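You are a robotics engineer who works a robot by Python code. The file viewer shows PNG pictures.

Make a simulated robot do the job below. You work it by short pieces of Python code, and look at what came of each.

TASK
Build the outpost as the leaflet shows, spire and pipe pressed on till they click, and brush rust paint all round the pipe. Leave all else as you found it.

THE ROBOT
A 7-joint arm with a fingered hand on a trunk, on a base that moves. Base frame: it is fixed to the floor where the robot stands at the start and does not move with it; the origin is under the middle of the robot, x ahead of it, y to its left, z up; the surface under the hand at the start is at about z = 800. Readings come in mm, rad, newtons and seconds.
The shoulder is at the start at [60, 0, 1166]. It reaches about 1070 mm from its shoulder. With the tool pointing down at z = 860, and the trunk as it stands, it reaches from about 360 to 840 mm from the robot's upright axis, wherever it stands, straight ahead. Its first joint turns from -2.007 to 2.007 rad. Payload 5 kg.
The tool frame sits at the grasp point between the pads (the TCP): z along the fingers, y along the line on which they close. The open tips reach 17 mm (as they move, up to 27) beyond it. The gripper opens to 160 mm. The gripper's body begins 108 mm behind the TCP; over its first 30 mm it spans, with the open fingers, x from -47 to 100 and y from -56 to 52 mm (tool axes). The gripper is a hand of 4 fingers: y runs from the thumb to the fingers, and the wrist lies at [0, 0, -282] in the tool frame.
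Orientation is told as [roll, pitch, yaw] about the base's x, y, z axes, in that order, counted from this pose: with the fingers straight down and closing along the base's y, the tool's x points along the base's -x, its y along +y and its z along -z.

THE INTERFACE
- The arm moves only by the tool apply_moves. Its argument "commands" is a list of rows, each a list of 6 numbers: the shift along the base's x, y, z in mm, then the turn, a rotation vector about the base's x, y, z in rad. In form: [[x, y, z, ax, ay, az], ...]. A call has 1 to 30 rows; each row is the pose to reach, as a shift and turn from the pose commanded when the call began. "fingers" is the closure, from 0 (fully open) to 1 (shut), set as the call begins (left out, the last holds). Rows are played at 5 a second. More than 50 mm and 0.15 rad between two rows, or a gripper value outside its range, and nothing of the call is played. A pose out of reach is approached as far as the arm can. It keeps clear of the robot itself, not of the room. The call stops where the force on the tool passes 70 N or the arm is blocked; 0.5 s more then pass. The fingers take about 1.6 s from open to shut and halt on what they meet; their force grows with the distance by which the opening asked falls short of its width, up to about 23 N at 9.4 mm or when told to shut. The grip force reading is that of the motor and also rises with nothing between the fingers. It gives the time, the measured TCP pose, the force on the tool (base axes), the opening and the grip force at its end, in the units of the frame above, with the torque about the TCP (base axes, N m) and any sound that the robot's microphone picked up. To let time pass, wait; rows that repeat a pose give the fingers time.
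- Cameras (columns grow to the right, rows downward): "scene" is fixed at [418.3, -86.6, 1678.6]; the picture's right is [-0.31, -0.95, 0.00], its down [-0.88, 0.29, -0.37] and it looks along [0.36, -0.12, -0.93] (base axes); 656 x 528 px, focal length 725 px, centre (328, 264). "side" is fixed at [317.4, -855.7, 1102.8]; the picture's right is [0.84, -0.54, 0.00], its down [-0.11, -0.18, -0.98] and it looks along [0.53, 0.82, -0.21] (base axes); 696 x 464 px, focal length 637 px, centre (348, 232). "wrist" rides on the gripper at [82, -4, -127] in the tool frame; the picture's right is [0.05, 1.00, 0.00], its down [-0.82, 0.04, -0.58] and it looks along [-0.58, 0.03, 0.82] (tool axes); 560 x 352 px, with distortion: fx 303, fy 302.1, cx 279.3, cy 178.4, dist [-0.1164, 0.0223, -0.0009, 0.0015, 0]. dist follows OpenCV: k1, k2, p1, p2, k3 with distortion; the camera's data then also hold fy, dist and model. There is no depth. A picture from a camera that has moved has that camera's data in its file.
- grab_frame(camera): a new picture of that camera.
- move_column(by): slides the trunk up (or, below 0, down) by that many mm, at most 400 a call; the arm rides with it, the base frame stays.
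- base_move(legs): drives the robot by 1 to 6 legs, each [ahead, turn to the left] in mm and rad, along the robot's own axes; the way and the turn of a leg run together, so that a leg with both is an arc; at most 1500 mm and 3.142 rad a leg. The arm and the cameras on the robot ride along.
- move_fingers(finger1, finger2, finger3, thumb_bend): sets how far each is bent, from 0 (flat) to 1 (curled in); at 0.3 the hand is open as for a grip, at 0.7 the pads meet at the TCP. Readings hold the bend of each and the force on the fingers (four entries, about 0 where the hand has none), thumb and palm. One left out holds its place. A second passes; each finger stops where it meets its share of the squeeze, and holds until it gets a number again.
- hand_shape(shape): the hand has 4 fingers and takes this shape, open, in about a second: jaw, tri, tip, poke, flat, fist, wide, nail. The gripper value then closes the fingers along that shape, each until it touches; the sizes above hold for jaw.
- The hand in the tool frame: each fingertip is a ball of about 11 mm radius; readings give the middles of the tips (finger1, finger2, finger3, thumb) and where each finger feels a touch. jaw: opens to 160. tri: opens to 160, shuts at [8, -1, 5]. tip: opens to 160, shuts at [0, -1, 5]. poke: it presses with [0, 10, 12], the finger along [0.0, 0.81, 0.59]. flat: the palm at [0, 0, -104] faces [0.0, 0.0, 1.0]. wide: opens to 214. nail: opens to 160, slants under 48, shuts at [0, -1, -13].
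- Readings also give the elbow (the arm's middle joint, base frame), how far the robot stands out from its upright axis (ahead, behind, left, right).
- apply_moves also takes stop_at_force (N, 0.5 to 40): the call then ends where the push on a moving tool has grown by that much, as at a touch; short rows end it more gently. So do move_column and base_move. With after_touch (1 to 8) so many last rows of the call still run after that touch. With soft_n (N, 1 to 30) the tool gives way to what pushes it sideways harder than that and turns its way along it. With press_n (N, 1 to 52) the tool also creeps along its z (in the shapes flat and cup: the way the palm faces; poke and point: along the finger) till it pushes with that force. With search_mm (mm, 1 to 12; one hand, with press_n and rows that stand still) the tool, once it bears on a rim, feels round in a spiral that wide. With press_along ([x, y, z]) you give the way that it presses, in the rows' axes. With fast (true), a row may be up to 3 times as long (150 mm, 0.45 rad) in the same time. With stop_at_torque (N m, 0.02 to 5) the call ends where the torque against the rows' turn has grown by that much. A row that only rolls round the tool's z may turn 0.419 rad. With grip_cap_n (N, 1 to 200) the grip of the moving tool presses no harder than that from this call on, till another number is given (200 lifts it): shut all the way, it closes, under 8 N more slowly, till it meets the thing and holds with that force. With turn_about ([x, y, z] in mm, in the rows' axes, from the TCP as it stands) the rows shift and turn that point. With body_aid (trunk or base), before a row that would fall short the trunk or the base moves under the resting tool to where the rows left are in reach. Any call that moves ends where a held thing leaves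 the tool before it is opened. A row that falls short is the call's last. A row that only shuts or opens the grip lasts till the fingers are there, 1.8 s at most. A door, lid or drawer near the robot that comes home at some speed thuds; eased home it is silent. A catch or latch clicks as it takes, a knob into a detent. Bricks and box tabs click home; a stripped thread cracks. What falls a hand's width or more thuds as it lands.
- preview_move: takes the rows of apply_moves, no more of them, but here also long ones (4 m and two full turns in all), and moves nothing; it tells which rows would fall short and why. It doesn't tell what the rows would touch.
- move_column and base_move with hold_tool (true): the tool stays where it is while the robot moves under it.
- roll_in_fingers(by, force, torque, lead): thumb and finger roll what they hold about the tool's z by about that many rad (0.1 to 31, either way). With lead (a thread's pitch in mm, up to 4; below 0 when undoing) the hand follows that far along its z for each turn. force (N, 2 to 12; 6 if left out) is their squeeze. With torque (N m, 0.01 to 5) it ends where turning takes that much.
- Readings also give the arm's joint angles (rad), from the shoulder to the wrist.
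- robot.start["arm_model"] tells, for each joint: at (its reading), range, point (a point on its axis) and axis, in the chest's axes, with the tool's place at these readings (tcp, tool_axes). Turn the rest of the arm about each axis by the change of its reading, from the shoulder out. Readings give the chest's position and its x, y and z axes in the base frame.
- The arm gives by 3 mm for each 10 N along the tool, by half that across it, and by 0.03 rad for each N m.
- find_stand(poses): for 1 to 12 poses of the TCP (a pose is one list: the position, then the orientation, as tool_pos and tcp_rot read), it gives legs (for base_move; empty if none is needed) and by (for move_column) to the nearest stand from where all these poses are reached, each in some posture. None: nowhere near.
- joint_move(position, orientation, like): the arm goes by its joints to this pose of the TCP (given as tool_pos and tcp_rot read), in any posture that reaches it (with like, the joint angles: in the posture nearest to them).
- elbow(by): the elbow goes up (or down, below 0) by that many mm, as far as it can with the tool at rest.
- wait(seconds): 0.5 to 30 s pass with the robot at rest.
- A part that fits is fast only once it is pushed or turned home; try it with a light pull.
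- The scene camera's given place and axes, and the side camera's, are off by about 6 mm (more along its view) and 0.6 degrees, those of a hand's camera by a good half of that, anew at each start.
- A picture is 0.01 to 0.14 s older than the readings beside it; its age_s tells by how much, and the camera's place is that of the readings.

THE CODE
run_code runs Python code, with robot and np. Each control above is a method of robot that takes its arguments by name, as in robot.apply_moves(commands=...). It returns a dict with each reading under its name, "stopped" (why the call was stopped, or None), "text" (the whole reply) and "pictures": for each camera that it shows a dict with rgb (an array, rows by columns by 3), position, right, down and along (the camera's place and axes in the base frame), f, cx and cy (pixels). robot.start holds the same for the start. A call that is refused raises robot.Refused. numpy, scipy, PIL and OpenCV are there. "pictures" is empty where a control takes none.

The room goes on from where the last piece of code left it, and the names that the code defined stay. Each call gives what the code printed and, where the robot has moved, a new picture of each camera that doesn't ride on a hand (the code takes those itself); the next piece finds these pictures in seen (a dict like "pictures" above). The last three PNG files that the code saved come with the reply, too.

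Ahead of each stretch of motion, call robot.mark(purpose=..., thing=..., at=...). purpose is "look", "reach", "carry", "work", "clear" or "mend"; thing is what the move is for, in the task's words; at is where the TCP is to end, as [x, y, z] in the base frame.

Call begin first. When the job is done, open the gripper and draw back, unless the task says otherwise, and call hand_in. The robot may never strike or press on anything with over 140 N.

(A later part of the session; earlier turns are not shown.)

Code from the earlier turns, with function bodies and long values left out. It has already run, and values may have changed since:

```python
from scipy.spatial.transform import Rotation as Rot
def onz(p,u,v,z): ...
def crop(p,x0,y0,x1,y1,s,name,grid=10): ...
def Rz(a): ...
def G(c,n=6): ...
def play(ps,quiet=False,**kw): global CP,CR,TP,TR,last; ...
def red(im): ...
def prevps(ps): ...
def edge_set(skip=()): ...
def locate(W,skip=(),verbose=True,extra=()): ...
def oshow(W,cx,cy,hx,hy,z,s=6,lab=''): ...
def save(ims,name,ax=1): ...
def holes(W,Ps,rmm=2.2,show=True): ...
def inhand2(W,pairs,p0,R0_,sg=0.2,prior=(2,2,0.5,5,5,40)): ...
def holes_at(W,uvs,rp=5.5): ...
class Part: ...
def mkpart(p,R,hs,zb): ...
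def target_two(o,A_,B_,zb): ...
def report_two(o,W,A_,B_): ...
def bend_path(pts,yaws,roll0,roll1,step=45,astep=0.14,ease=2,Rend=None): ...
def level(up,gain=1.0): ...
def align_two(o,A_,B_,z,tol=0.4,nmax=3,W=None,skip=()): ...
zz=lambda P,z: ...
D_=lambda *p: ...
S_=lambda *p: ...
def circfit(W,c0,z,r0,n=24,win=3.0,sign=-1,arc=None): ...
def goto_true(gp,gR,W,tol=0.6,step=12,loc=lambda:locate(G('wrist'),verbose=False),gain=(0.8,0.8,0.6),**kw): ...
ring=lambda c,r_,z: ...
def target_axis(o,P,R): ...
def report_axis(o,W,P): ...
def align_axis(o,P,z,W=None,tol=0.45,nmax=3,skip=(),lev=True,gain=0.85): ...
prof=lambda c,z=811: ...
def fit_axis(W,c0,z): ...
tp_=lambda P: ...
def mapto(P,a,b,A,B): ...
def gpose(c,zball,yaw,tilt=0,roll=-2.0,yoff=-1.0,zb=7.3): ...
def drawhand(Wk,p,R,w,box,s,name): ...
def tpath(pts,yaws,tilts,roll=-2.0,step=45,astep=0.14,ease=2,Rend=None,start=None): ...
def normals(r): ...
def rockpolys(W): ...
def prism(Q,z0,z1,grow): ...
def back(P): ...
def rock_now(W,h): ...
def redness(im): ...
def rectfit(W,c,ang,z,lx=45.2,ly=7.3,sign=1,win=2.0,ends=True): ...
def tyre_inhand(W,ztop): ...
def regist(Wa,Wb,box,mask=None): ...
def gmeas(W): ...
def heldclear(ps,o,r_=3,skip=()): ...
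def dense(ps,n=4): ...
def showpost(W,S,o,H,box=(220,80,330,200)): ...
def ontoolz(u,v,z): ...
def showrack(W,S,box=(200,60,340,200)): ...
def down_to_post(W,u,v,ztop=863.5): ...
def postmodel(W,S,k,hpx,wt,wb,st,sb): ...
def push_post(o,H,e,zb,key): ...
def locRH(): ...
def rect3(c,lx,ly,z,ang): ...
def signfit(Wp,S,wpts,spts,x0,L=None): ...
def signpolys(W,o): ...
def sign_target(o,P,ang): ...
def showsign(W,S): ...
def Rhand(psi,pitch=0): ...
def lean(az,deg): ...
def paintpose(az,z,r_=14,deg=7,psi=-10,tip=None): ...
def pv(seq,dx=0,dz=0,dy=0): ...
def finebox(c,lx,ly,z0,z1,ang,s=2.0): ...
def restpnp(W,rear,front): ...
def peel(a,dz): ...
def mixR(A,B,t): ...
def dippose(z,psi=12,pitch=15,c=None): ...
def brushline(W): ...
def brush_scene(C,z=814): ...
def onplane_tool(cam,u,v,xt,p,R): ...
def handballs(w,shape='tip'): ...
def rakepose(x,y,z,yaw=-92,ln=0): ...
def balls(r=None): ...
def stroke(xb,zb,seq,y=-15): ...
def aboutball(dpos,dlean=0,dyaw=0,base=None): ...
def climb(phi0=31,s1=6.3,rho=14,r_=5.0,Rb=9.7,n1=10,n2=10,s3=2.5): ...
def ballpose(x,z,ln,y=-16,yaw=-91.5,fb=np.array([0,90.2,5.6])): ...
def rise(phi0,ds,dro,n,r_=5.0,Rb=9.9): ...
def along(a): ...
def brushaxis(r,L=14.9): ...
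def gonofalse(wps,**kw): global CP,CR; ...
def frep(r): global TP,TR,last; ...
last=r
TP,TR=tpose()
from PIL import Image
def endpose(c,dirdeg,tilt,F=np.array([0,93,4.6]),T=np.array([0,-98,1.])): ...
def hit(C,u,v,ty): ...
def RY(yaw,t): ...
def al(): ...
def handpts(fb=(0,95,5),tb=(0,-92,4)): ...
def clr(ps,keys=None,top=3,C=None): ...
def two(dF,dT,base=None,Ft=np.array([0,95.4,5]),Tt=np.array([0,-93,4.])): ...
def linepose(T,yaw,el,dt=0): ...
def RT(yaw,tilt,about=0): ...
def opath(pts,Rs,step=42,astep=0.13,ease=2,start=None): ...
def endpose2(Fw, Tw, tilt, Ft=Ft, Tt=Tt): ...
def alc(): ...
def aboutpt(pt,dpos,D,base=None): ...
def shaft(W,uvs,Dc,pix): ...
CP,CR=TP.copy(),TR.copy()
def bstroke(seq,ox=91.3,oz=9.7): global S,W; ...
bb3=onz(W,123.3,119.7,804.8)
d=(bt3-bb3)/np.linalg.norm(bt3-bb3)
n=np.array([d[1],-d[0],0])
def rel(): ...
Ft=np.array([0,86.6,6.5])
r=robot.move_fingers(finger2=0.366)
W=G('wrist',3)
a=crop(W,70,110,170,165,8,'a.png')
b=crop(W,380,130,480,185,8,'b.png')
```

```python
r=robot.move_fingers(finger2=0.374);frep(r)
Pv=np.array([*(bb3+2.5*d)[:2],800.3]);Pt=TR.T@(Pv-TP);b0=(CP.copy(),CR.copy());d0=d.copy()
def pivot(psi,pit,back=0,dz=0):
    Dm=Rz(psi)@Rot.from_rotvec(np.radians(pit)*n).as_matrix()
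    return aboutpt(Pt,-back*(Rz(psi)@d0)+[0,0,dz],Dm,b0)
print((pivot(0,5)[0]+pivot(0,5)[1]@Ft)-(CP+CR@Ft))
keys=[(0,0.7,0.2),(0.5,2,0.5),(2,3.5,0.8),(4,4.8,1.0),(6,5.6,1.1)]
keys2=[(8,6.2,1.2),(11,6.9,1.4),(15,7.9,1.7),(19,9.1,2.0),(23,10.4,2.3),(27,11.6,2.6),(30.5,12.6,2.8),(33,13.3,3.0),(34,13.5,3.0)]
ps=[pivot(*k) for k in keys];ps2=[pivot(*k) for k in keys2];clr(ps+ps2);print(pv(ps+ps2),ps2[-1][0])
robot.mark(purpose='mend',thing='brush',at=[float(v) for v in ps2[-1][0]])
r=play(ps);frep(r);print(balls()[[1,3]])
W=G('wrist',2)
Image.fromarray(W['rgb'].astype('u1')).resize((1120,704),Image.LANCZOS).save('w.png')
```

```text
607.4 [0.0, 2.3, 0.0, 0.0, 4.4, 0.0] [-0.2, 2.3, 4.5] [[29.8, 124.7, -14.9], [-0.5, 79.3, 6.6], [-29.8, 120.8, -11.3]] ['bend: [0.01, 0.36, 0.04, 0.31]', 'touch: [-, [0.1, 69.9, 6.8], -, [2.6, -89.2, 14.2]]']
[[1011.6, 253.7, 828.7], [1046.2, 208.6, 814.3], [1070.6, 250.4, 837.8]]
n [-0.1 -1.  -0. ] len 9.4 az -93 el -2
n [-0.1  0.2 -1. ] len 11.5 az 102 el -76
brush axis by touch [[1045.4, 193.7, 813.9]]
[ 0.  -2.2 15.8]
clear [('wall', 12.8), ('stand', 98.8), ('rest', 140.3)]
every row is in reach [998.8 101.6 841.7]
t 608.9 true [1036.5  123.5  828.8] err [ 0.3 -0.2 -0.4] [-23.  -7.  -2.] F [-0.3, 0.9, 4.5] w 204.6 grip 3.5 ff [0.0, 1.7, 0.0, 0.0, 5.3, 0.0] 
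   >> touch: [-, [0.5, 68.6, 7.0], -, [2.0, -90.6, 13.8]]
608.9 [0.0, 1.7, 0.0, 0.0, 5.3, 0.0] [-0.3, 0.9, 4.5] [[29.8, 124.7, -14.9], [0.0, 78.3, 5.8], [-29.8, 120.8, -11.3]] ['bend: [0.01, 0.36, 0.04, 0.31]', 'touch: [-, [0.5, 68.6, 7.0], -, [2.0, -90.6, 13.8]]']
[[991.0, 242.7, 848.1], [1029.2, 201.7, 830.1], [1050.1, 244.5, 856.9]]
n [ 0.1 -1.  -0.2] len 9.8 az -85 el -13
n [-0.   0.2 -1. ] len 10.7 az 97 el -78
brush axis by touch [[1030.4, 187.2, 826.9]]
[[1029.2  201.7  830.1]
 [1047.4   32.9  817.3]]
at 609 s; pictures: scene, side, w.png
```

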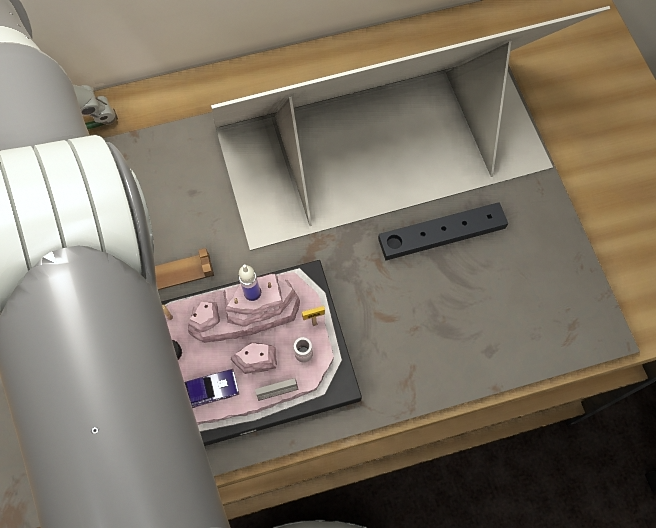

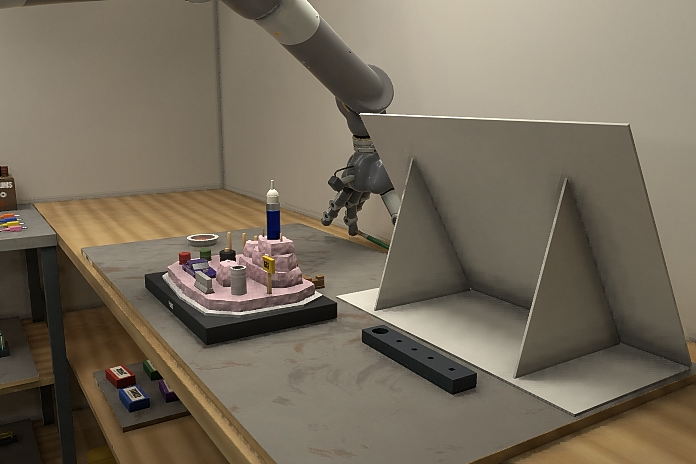

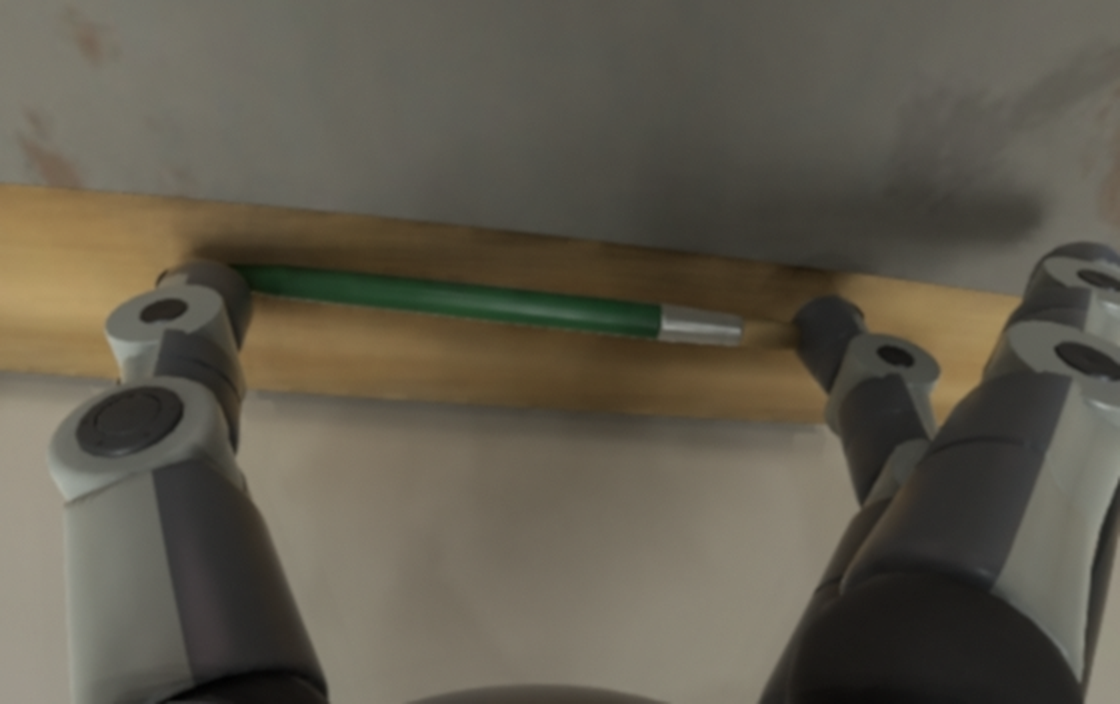

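```python
r=play(ps2);frep(r);print(balls()[[1,3]])
W=G('wrist',2);D=G('side',3)
Image.fromarray(W['rgb'].astype('u1')).resize((1120,704),Image.LANCZOS).save('w.png')
b=crop(D,300,190,410,270,8,'b.png')
```

```text
t 611.0 true [999.1  99.5 844.1] err [ 0.3 -2.1  2.4] [-15. -17.  -4.] F [-2.2, -0.1, 4.9] w 204.7 grip 4.0 ff [0.1, 2.9, 0.0, 0.1, 5.4, 0.0] 
   >> touch: [-, [-0.2, 69.0, 6.2], -, [1.6, -91.7, 14.0]]
611.0 [0.1, 2.9, 0.0, 0.1, 5.4, 0.0] [-2.2, -0.1, 4.9] [[29.8, 124.7, -14.9], [0.0, 78.3, 5.8], [-29.7, 119.4, -10.0]] ['bend: [0.01, 0.37, 0.05, 0.31]', 'touch: [-, [-0.2, 69.0, 6.2], -, [1.6, -91.7, 14.0]]']
[[905.2, 180.3, 880.5], [956.6, 164.3, 856.4], [958.1, 207.8, 886.9]]
n [ 0.6 -0.8 -0.3] len 9.3 az -54 el -15
n [-0.1  0.2 -1. ] len 11.3 az 116 el -76
brush axis by touch [[965.0, 152.7, 852.5]]
[[ 956.6  164.3  856.4]
 [1049.9   26.5  820.5]]
at 611 s; pictures: scene, side, w.png, b.png
```

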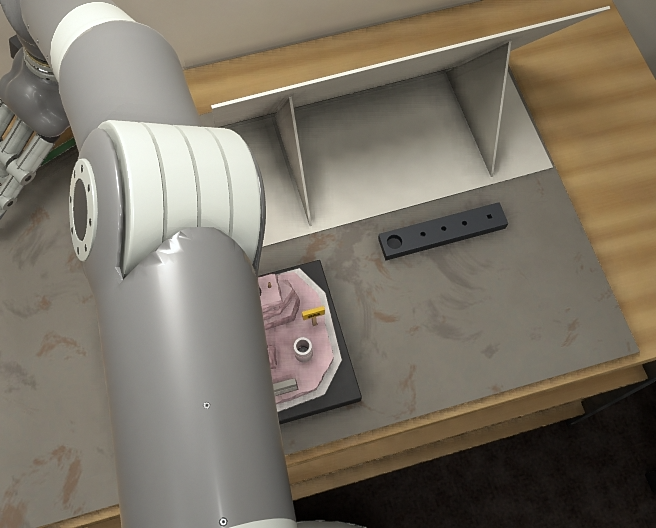

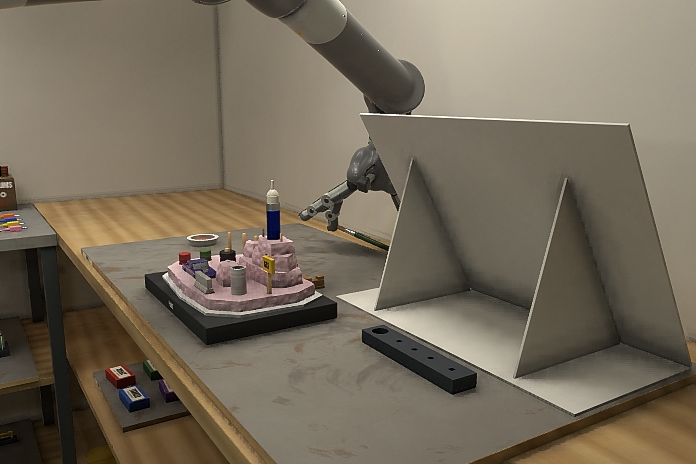

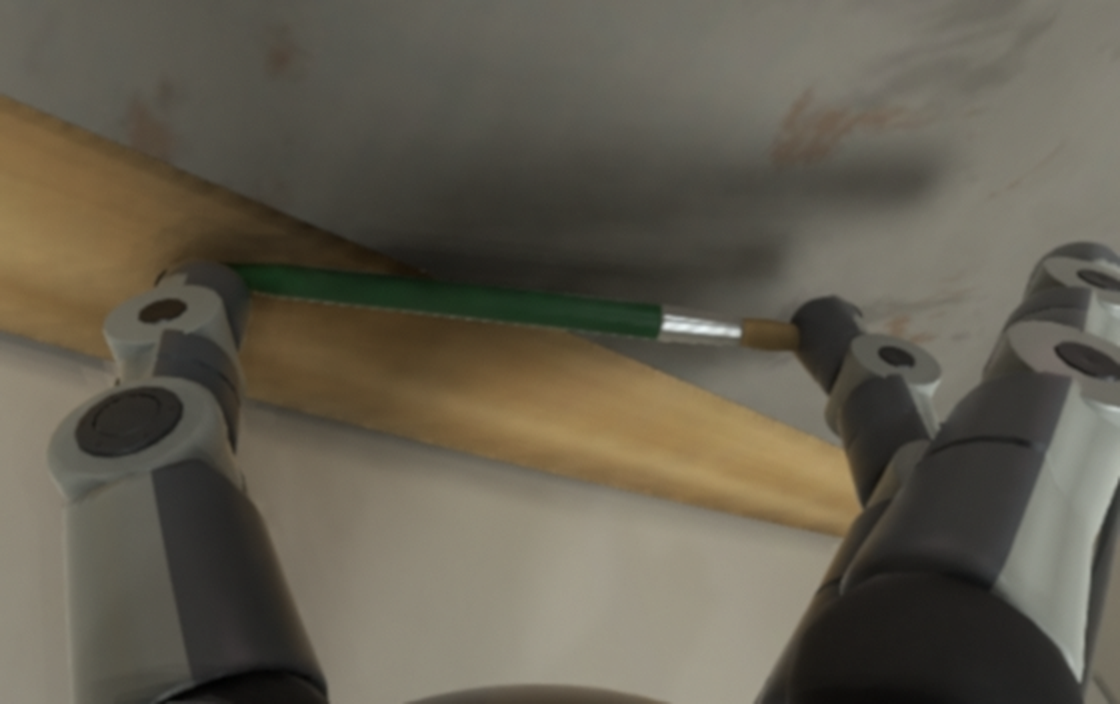

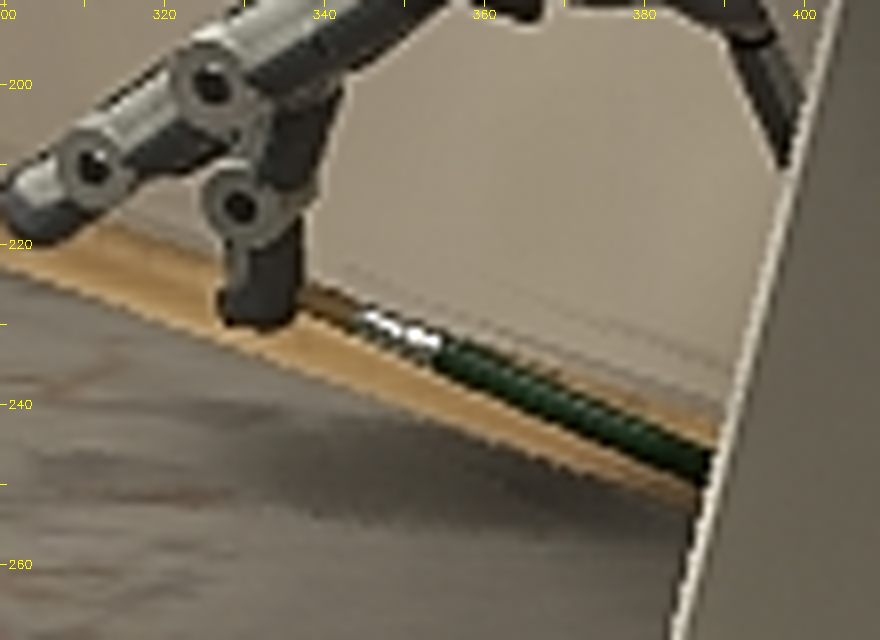

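```python
B=balls();u=(B[1]-B[3]);u[2]=0;u/=np.linalg.norm(u);nn=np.array([u[1],-u[0],0])
Ft=np.array([0,78.3,5.8]);Tt=np.array([0,-91.5,3.8])
tail=np.array([1048,29,800.3]);E=np.array([*(tail+u*55.4)[:2],812.5])
def rotabout(Pw,deg,base,ref=None):
    Dm=Rot.from_rotvec(np.radians(deg)*nn).as_matrix();return Pw+Dm@(base[0]-Pw),Dm@base[1]
off=CP-TP;b0=(CP.copy(),CR.copy())
b1=two([0,0,0],[0,0,1.2],rotabout(tail+off,-1.7,b0),Ft,Tt)
b2=two([0,0,0],[0,0,2.8],rotabout(tail+off,-3.3,b0),Ft,Tt)
ps=[b1,b2]+[rotabout(E,-a,b2) for a in (4,8,10.3)]
for p,R in ps: print((p+R@Ft).round(1),(p+R@Tt).round(1),(p+R@[30,124.7,-14.9]).round(1))
print(CP+CR@Ft,CP+CR@Tt)
```

```text
[955.2 167.6 850.9] [1048.6   30.   816.6] [903.5 183.6 874.4]
[954.3 169.  846.3] [1048.4   30.4  818.2] [902.1 185.7 868.3]
[953.1 170.7 838.3] [1048.1   30.9  822. ] [900.2 188.6 857.2]
[952.2 172.  830.2] [1047.6   31.5  825.7] [898.6 190.8 846. ]
[951.9 172.5 825.5] [1047.3   32.   827.8] [897.9 191.8 839.4]
[956.3 166.  855.7] [1048.9   29.6  815.3]
at 611 s; pictures: none, as the robot has not moved
```

```python
robot.mark(purpose='mend',thing='brush',at=[float(v) for v in ps[-1][0]])
r=play(ps);frep(r);print(balls()[[1,3]])
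W=G('wrist',2);D=G('side',3)
Image.fromarray(W['rgb'].astype('u1')).resize((1120,704),Image.LANCZOS).save('w.png')
b=crop(D,300,190,410,270,8,'b.png')
```

```text
t 612.5 true [995.4 107.7 832.6] err [0.1 1.  0.4] [40. 22.  0.] F [-0.3, -0.8, -0.4] w 202.7 grip 0.1 ff [0.1, 0.0, 0.1, 0.0, 0.0, 0.1] STOP stopped in row 5: the held thing left the tool; the commanded pose is 
612.5 [0.1, 0.0, 0.1, 0.0, 0.0, 0.1] [-0.3, -0.8, -0.4] [[29.8, 124.7, -14.9], [0.9, 76.4, 7.3], [-29.6, 116.3, -6.0]] ['bend: [0.01, 0.37, 0.08, 0.32]']
[[898.7, 191.8, 846.3], [952.7, 171.1, 828.6], [953.0, 218.5, 849.8]]
brush axis by touch []
[[ 952.7  171.1  828.6]
 [1047.    34.2  823.7]]
at 613 s; pictures: scene, side, w.png, b.png
```

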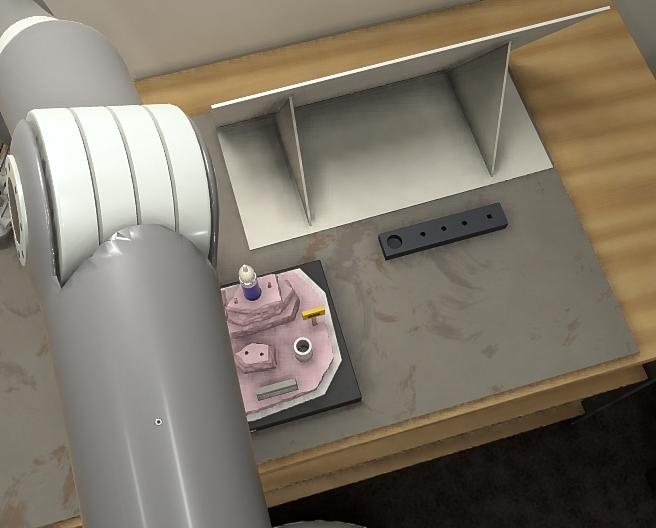

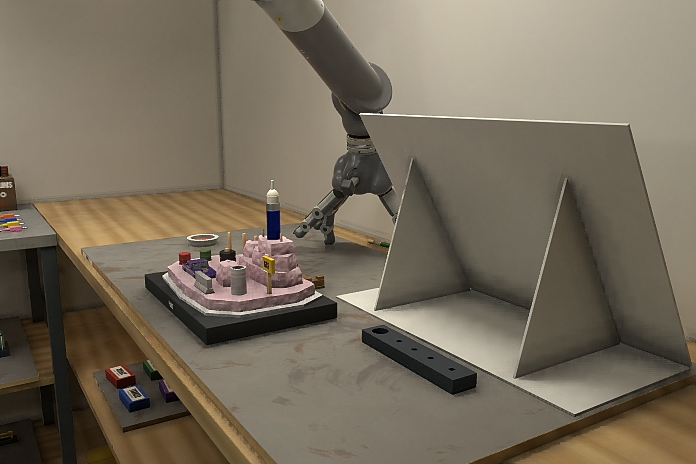

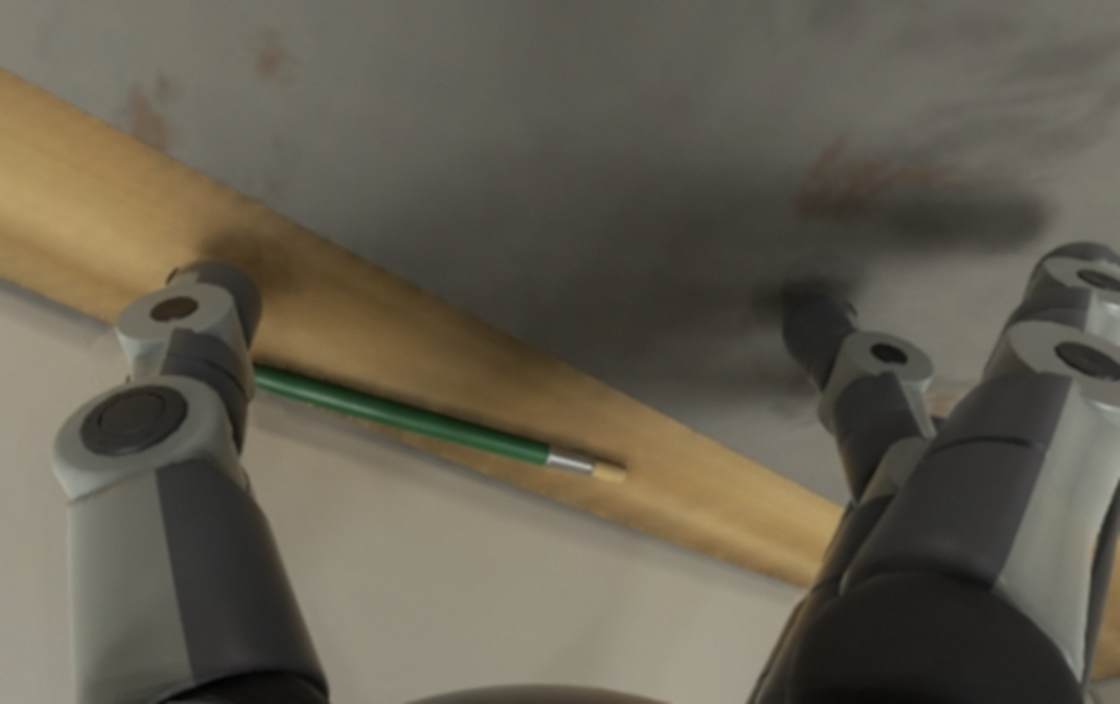

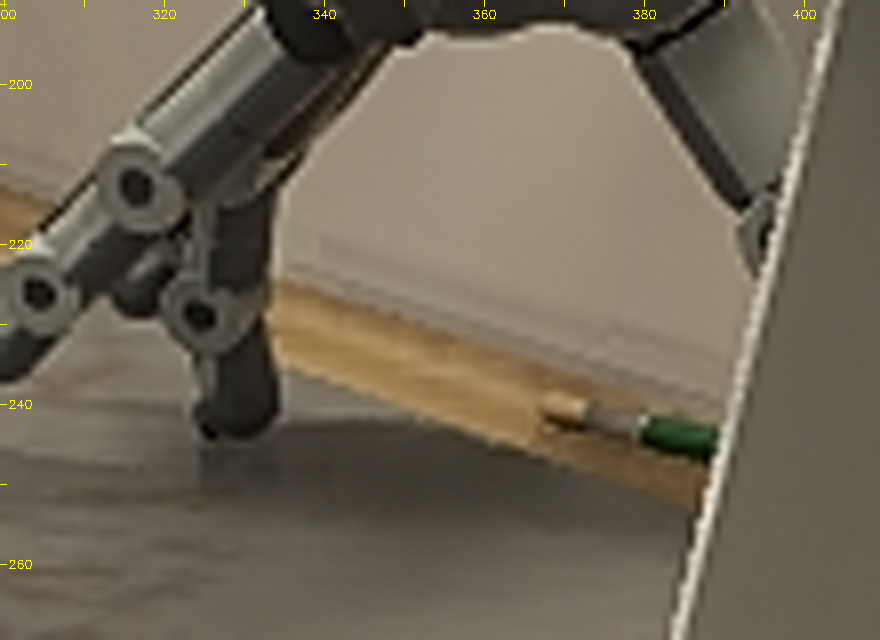

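```python
W=G('wrist',4)
crop(W,110,160,330,260,5,'w.png')
bt3=onz(W,313,237,804.8);m2=onz(W,130,188.3,804.8);d=(bt3-m2)/np.linalg.norm(bt3-m2);bb3=bt3-170.5*d;print(bt3,m2,bb3,np.degrees(np.arctan2(d[1],d[0])),onz(W,273.5,228,804.8))
```

```text
[1068.   207.8  804.8] [1094.6   57.8  804.8] [1097.7   39.9  804.8] 100.0570196617088 [1076.   170.9  804.8]
at 613 s; pictures: w.png
```

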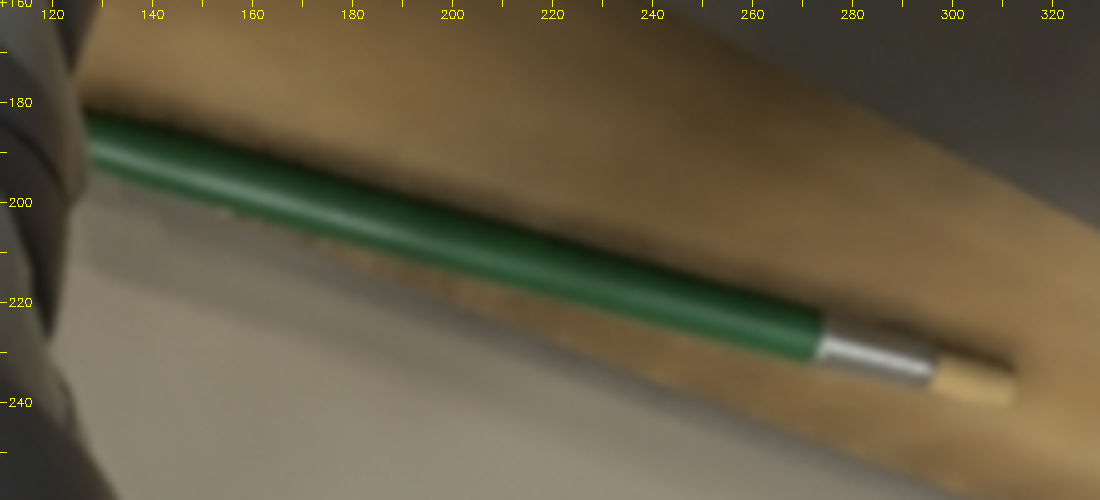

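```python
print([l for l in last['text'].split('\n') if l.startswith(('joint','elbow','trunk'))])
Ft=np.array([0,86.6,6.5]);Tt=np.array([0,-88.6,4.])
CE,RE_=handpts((0,80,6),(0,-91,4));k=np.argmin(np.linalg.norm(CE-[88,0,-130],axis=1));CE[k]=[84,-4,-136];RE_[k]=24
def Tpose(tail,psi,pit,tilt):
    dd=Rz(psi)@np.array([0,1.,0]);Tw=np.array([*tail,814.1])+5*dd;Fw=Tw+178*dd;Fw[2]=813
    p,R=endpose2(Fw,Tw,tilt,Ft,Tt) if psi<60 else (None,None)
    return p,R
def Tseq(tail,psi0,tilt,keys):
    p,R=Tpose(tail,psi0,0,tilt);dd=Rz(psi0)@np.array([0,1.,0]);nn=np.array([dd[1],-dd[0],0]);Pw=np.array([*tail,800.3]);out=[(p,R)]
    for psi,pit in keys:
        Dm=Rz(psi-psi0)@Rot.from_rotvec(np.radians(pit)*nn).as_matrix();out.append((Pw+Dm@(p-Pw),Dm@R))
    return out
seq=Tseq((1070,35),10,13,[(12,4),(20,5),(30,7),(40,9),(50,10.5),(60,12),(70,12.5),(75,12.7),(80,13),(85,13)])
for s in seq: print(s[0].round(0),(s[0]+s[1]@[0,0,-282]).round(0),end=' ');clr([s],top=2)
print(pv(seq))
```

```text
['joint angles: [0.127, 1.21, 0.422, 1.082, -0.581, 0.873, -2.15]', 'elbow: [627.9, -30.1, 1311.2]', "joints allow a turn about the tool's z of: [5.934, -1.047]", 'trunk travel left (down, up): [-816.0, 174.0]']
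[1052.  130.  819.] [ 990.  116. 1093.] clear [('wall', 7.2), ('rest', 153.3)]
[1049.  128.  825.] [ 992.   93. 1099.] clear [('wall', 7.8), ('rest', 152.6)]
[1037.  123.  827.] [ 986.   77. 1101.] clear [('wall', 15.8), ('rest', 145.1)]
[1022.  115.  830.] [ 985.   53. 1103.] clear [('wall', 16.2), ('stand', 127.3)]
[1010.  105.  834.] [ 990.   29. 1105.] clear [('wall', 16.4), ('stand', 100.8)]
[999.  93. 836.] [ 999.   11. 1106.] clear [('wall', 16.5), ('stand', 78.3)]
[991.  79. 838.] [1011.   -5. 1107.] clear [('wall', 16.4), ('stand', 62.3)]
[985.  65. 839.] [1021.  -16. 1107.] clear [('wall', 16.1), ('stand', 55.1)]
[983.  57. 839.] [1027.  -20. 1107.] clear [('wall', 15.3), ('stand', 55.0)]
[981.  49. 840.] [1033.  -24. 1107.] clear [('wall', 8.6), ('rest', 57.5)]
[980.  42. 840.] [1039.  -27. 1107.] clear [('wall', 3.3), ('rest', 60.4)]
would fall short: row 8, 9, 10, 11 (row 8: joint 7 at its end (1 is at the shoulder); short by 14.0 mm and 0.157 rad; no clear posture reaches the last pose from here; it does with the base 100.0 mm ahead and 0.0 to the left; it does with the tool turned by [-0.07, -0.506, -0.122] rad about the base axes
at 613 s; pictures: scene, side
```

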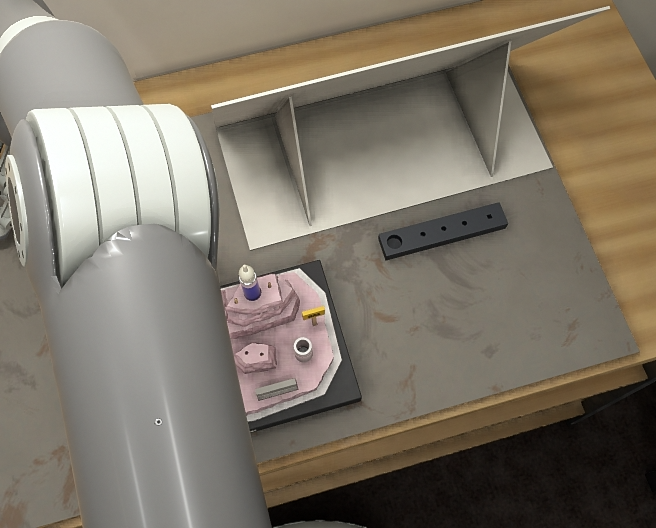

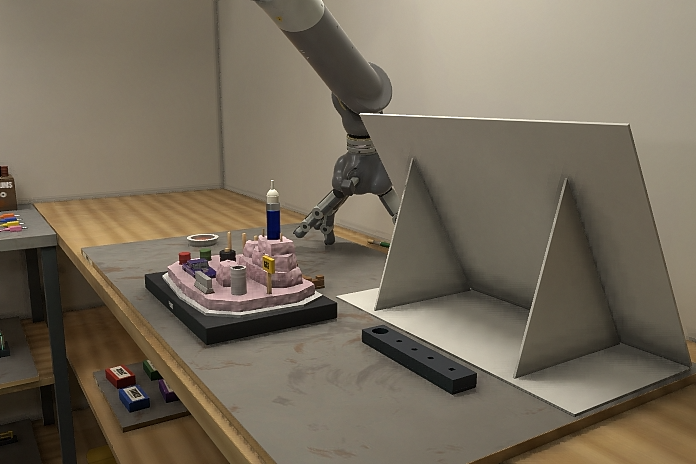

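```python
CP,CR=TP.copy(),TR.copy()
r=robot.move_fingers(finger1=0.0,finger2=0.31,finger3=0.0)
Tt=np.array(last['fingertips'][3]);Tt[0]=0;print(Tt)
B=balls();u=B[1]-B[3];u[2]=0;u/=np.linalg.norm(u);nn=np.array([u[1],-u[0],0])
RT1=Rot.from_rotvec(np.radians(3)*nn).as_matrix()@CR
def tp_(T,R=None):
    R=RT1 if R is None else R;return np.array(T,float)-R@Tt,R
n=np.array([d[1],-d[0],0]);T1=np.array([1084.5,143,829.])
ps=opath([tp_([1052,48,832])[0],tp_([1074,110,832])[0],tp_(T1)[0]],[RT1]*3,step=30,ease=1);clr(ps);print((ps[-1][0]+RT1@[0,88,6]).round(1),(ps[-1][0]+RT1@[30,129,-19]).round(1))
robot.mark(purpose='mend',thing='brush',at=[float(v) for v in ps[-1][0]])
if prevps(ps+[tp_(T1+[0,0,-10])]):
    r=play(ps);print(balls()[[1,3]])
    W=G('wrist',3);S=G('scene',2)
    Image.fromarray(W['rgb'].astype('u1')).resize((1120,704),Image.LANCZOS).save('w.png')
```

```text
[  0.  -89.8   5. ]
clear [('wall', 1.4), ('stand', 124.4), ('rest', 140.4)]
[984.8 289.3 845.1] [934.1 302.  867.1]
every row is in reach
t 615.8 true [1033.1  214.   842.8] err [-0.4 -1.8  0.3] [-2.  2. -2.] F [0.3, -0.3, -0.2] w 204.7 grip 0.0 ff [0.0, 0.0, 0.0, 0.1, 0.0, 0.0] 
[[ 983.7  287.8  844.8]
 [1084.1  141.1  829.4]]
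at 616 s; pictures: scene, side, w.png
```

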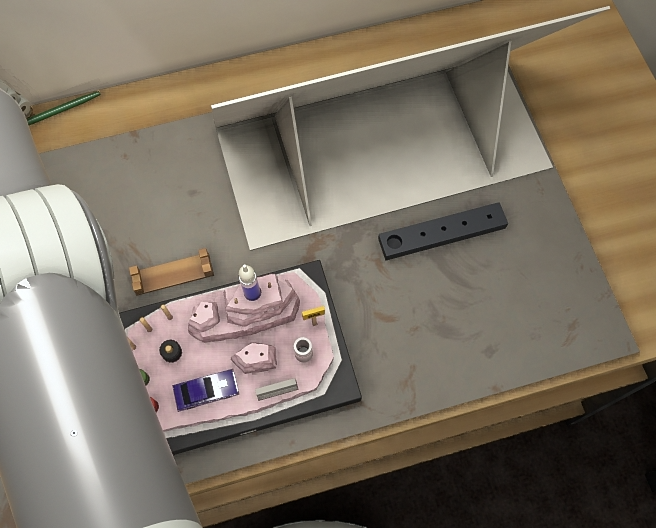

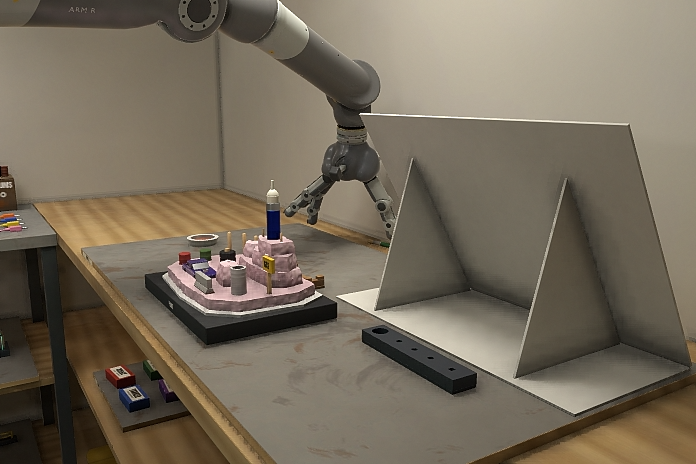

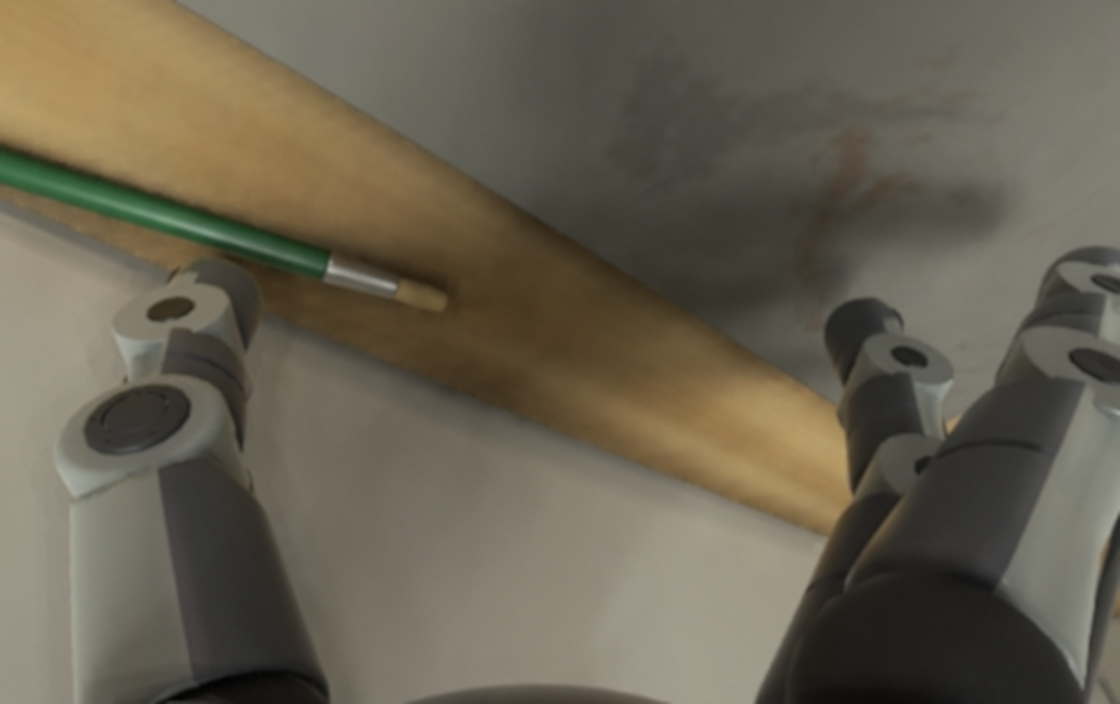

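```python
bt3=onz(W,223,150.5,804.8);m2=onz(W,3,83.5,804.8);d=(bt3-m2)/np.linalg.norm(bt3-m2);bb3=bt3-170.5*d;n=np.array([d[1],-d[0],0]);print(bt3,bb3,np.degrees(np.arctan2(d[1],d[0])),brush_scene(S,805))
T=balls()[3];print('s',(T-bb3)@d,'side',(T-bb3)@n)
```

```text
[1068.5  204.8  804.8] [1097.4   36.8  804.8] 99.77242288234059 (array([1078.5,  141. ]), array([1095.4,   38.7]), 99.4)
s 105.10723365926503 side 4.6027631740722095
at 616 s; pictures: none, as the robot has not moved
```

```python
def tstroke(seq):
    T=balls()[3];p0=CP.copy()
    r=play([(p0-n*s+[0,0,z-T[2]],CR) for s,z in seq]);frep(r);print(balls()[3])
    global W,S
    W=G('wrist',3);S=G('scene',3);print(brush_scene(S,805))
    Image.fromarray(W['rgb'].astype('u1')).resize((1120,704),Image.LANCZOS).save('w.png')
tstroke([(-1,825),(-1,821.3),(2,819.8),(7,820),(13,820.2),(19,820),(25,820.3),(31,824),(34,829)])
```

```text
t 618.0 true [1001.1  209.6  842.6] err [ 1.2 -0.4  0.5] [ 2. -1.  0.] F [0.0, 0.1, -0.2] w 204.8 grip 0.2 ff [0.0, 0.0, 0.0, 0.1, 0.0, 0.0] 
618.0 [0.0, 0.0, 0.0, 0.1, 0.0, 0.0] [0.0, 0.1, -0.2] [[29.5, 127.0, -16.6], [0.7, 88.6, 6.5], [-30.1, 125.4, -14.9]] ['bend: [0.0, 0.31, 0.0, 0.31]']
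[[903.6, 294.9, 864.8], [951.6, 283.3, 844.7], [953.5, 325.8, 875.6]]
brush axis by touch []
[1051.9  135.9  830.4]
(array([1069.1,  117.5]), array([1082.7,   35.6]), 99.4)
at 618 s; pictures: scene, side, w.png
```

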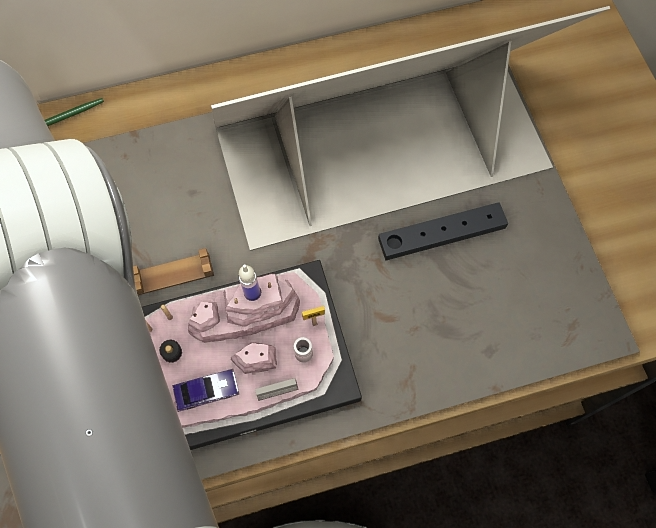

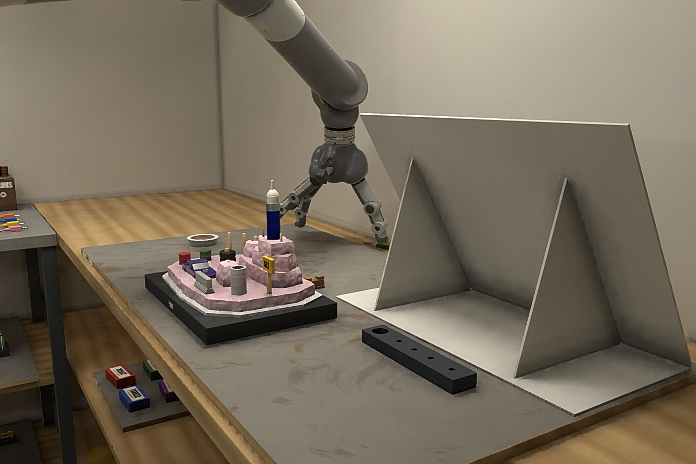

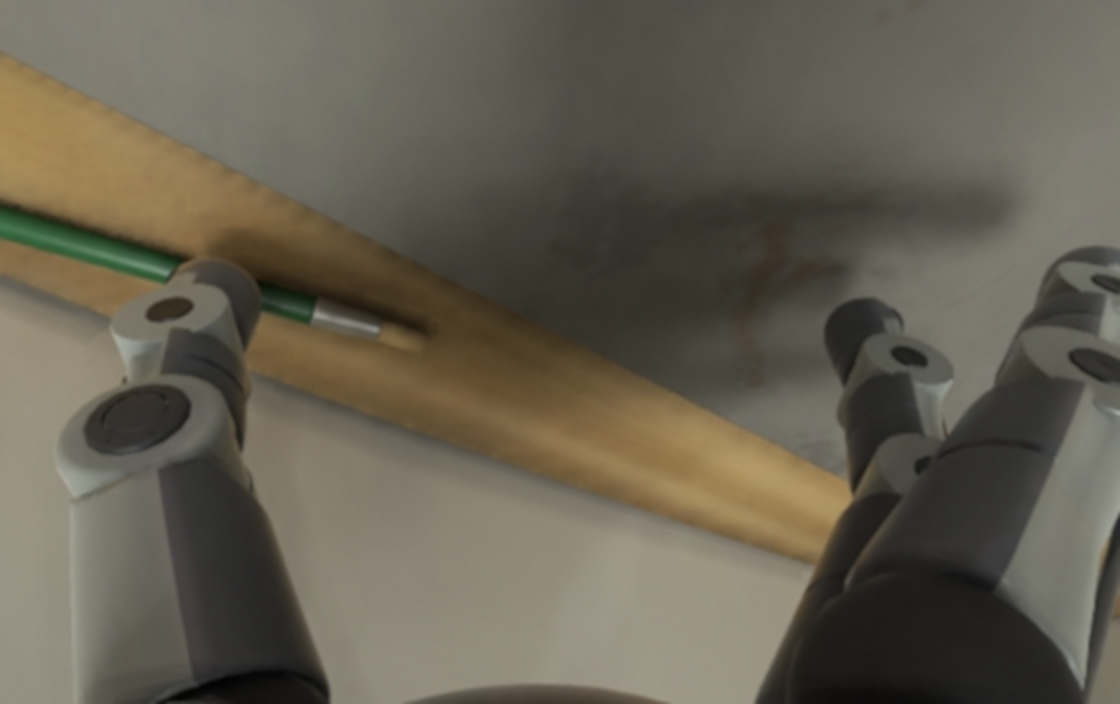

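```python
bt3=onz(W,212,171,804.8);m2=onz(W,3,112,804.8);d=(bt3-m2)/np.linalg.norm(bt3-m2);bb3=bt3-170.5*d;n=np.array([d[1],-d[0],0]);T=balls()[3];s0=(T-bb3)@n;print(bt3,bb3,s0)
a=s0-11
tstroke([(a*0.4,830),(a*0.85,830),(a,826),(a,821),(a+1.5,818.5),(a+6,818.6),(a+12,819.3),(a+19,820),(a+26,820.2),(a+33,820),(a+39,821),(a+44,825),(a+46,830)])
```

```text
[1057.4  203.8  804.8] [1086.1   35.8  804.8] -16.85308229544142
t 621.0 true [981.1 205.9 841. ] err [-0.9 -1.1 -0.7] [ 0. -1. -1.] F [0.0, 0.9, 0.0] w 204.8 grip 0.0 ff [0.0, 0.0, 0.0, 0.0, 0.0, 0.0] 
621.0 [0.0, 0.0, 0.0, 0.0, 0.0, 0.0] [0.0, 0.9, 0.0] [[29.5, 127.0, -16.6], [0.7, 88.6, 6.5], [-30.1, 125.4, -14.9]] ['bend: [0.0, 0.31, 0.0, 0.31]']
[[883.7, 291.3, 863.1], [931.7, 279.6, 843.0], [933.7, 322.1, 873.9]]
brush axis by touch []
[1031.8  132.1  828.9]
(array([1031.8,   53.2]), array([1031.7,   26.8]), 89.7)
at 621 s; pictures: scene, side, w.png
```

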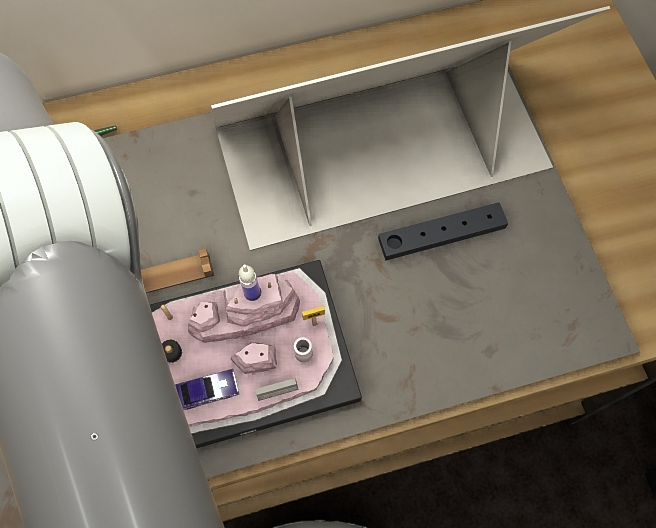

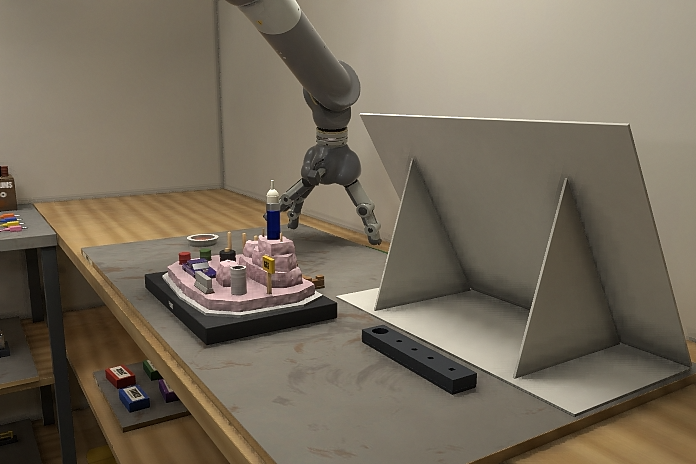

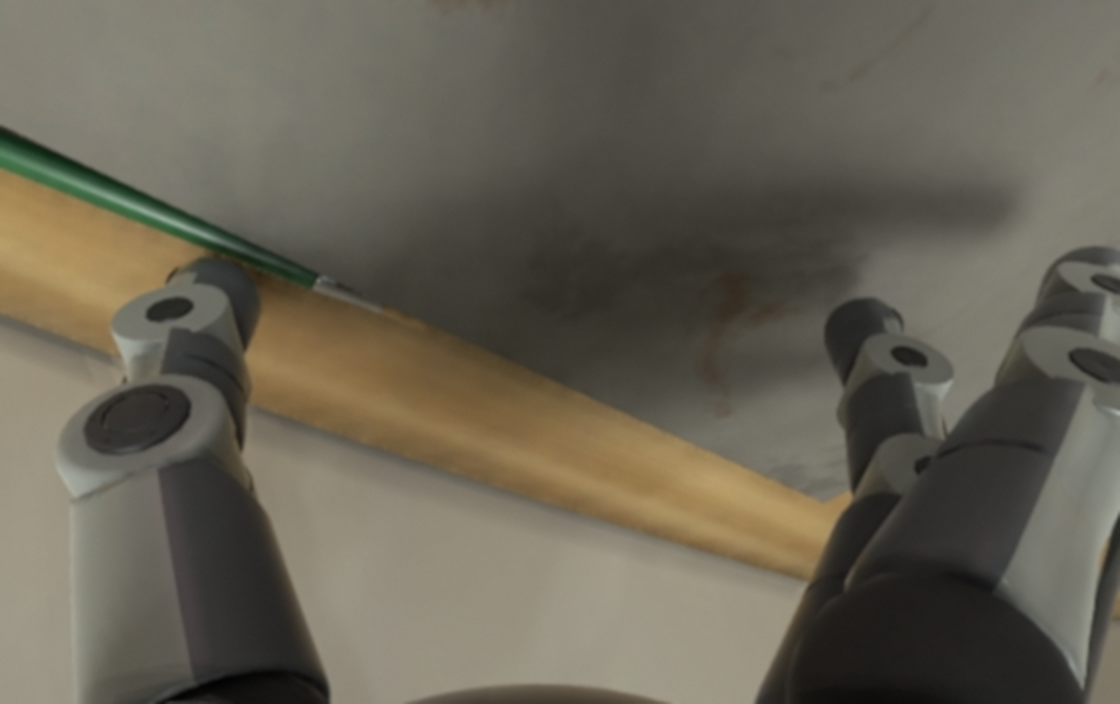

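```python
m1=onz(W,3,76,804.8);m2=onz(W,155,139.5,804.8);print(m1,m2,'corner',onz(W,412,250,812),'edge',onz(W,200,158,812))
d=np.array([-0.055,1,0]);d/=np.linalg.norm(d);n=np.array([d[1],-d[0],0]);bb3=np.array([1033.3,28,804.8])
T=balls()[3];tg=bb3+88*d;sh=tg-T;sh[2]=0;print(T,tg)
p0=CP+sh
seq=[(-4,829),(-4,823),(-1,820.4),(4,820.2),(10,820.3),(16,820.2),(21,820.3),(26,824),(29,829)]
r=play([(p0+n*s+[0,0,z-T[2]],CR) for s,z in seq]);print(balls()[3])
W=G('wrist',3);S=G('scene',3);print(brush_scene(S,805))
Image.fromarray(W['rgb'].astype('u1')).resize((1120,704),Image.LANCZOS).save('w.png')
```

```text
[1031.4   71.7  804.8] [1029.8  156.4  804.8] corner [1025.7  424.8  812. ] edge [1022.5  184.2  812. ]
[1031.8  132.1  828.9] [1028.5  115.9  804.8]
t 623.1 true [1007.1  191.6  841.4] err [-0.6 -0.8 -0.3] [-0.  2. -0.] F [0.0, -0.7, 0.2] w 204.8 grip 0.0 ff [0.0, 0.0, 0.1, 0.0, 0.0, 0.0] 
[1057.8  117.9  829.3]
(array([1044.4,   87.5]), array([1046.7,   26.9]), 92.1)
at 623 s; pictures: scene, side, w.png
```

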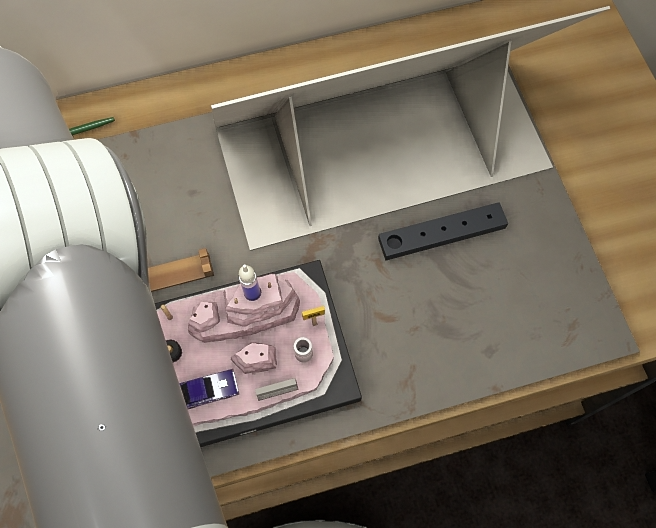

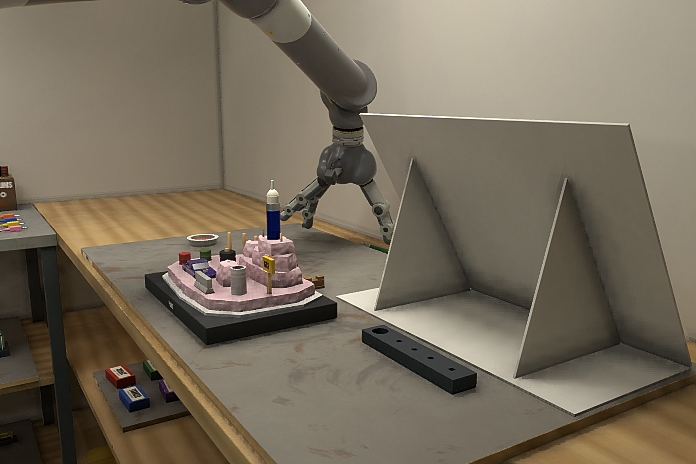

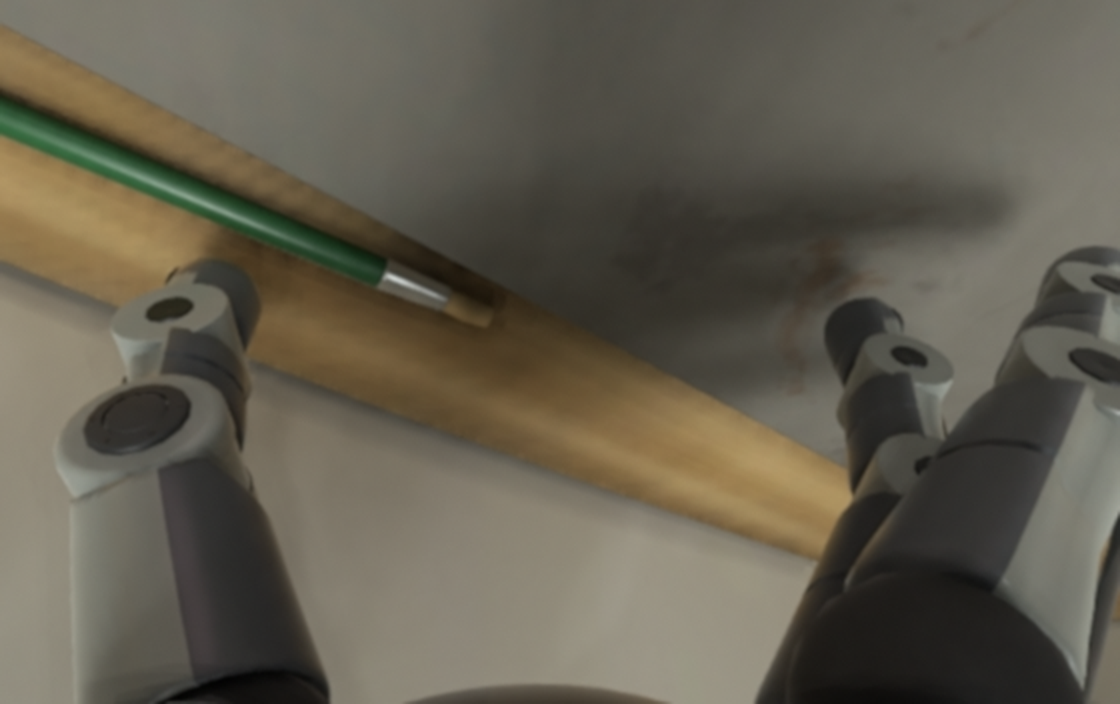

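```python
bt3=onz(W,245,158,804.8);m2=onz(W,3,59.5,804.8);d=(bt3-m2)/np.linalg.norm(bt3-m2);bb3=bt3-170.5*d;n=np.array([d[1],-d[0],0]);print(bt3,bb3)
T=balls()[3];tg=bb3+88*d;sh=tg-T;sh[2]=0
p0=CP+sh
seq=[(5,829),(-4,829),(-4,823),(-1,820.4),(4,820.2),(10,820.3),(16,820.2),(21,820.3),(26,824),(29,829)]
r=play([(p0+n*s+[0,0,z-T[2]],CR) for s,z in seq]);print(balls()[3])
W=G('wrist',3);S=G('scene',3);print(brush_scene(S,805))
Image.fromarray(W['rgb'].astype('u1')).resize((1120,704),Image.LANCZOS).save('w.png')
```

```text
[1039.4  197.4  804.8] [1049.    27.2  804.8]
t 625.7 true [1023.7  190.2  840.7] err [ 0.9 -1.  -0.7] [-1. -0. -0.] F [-0.5, -0.9, -0.2] w 204.8 grip 0.1 ff [0.0, 0.1, 0.1, 0.0, 0.0, 0.0] 
[1074.4  116.5  828.7]
(array([1053.9,   98.3]), array([1056.6,   27.6]), 92.2)
at 626 s; pictures: scene, side, w.png
```

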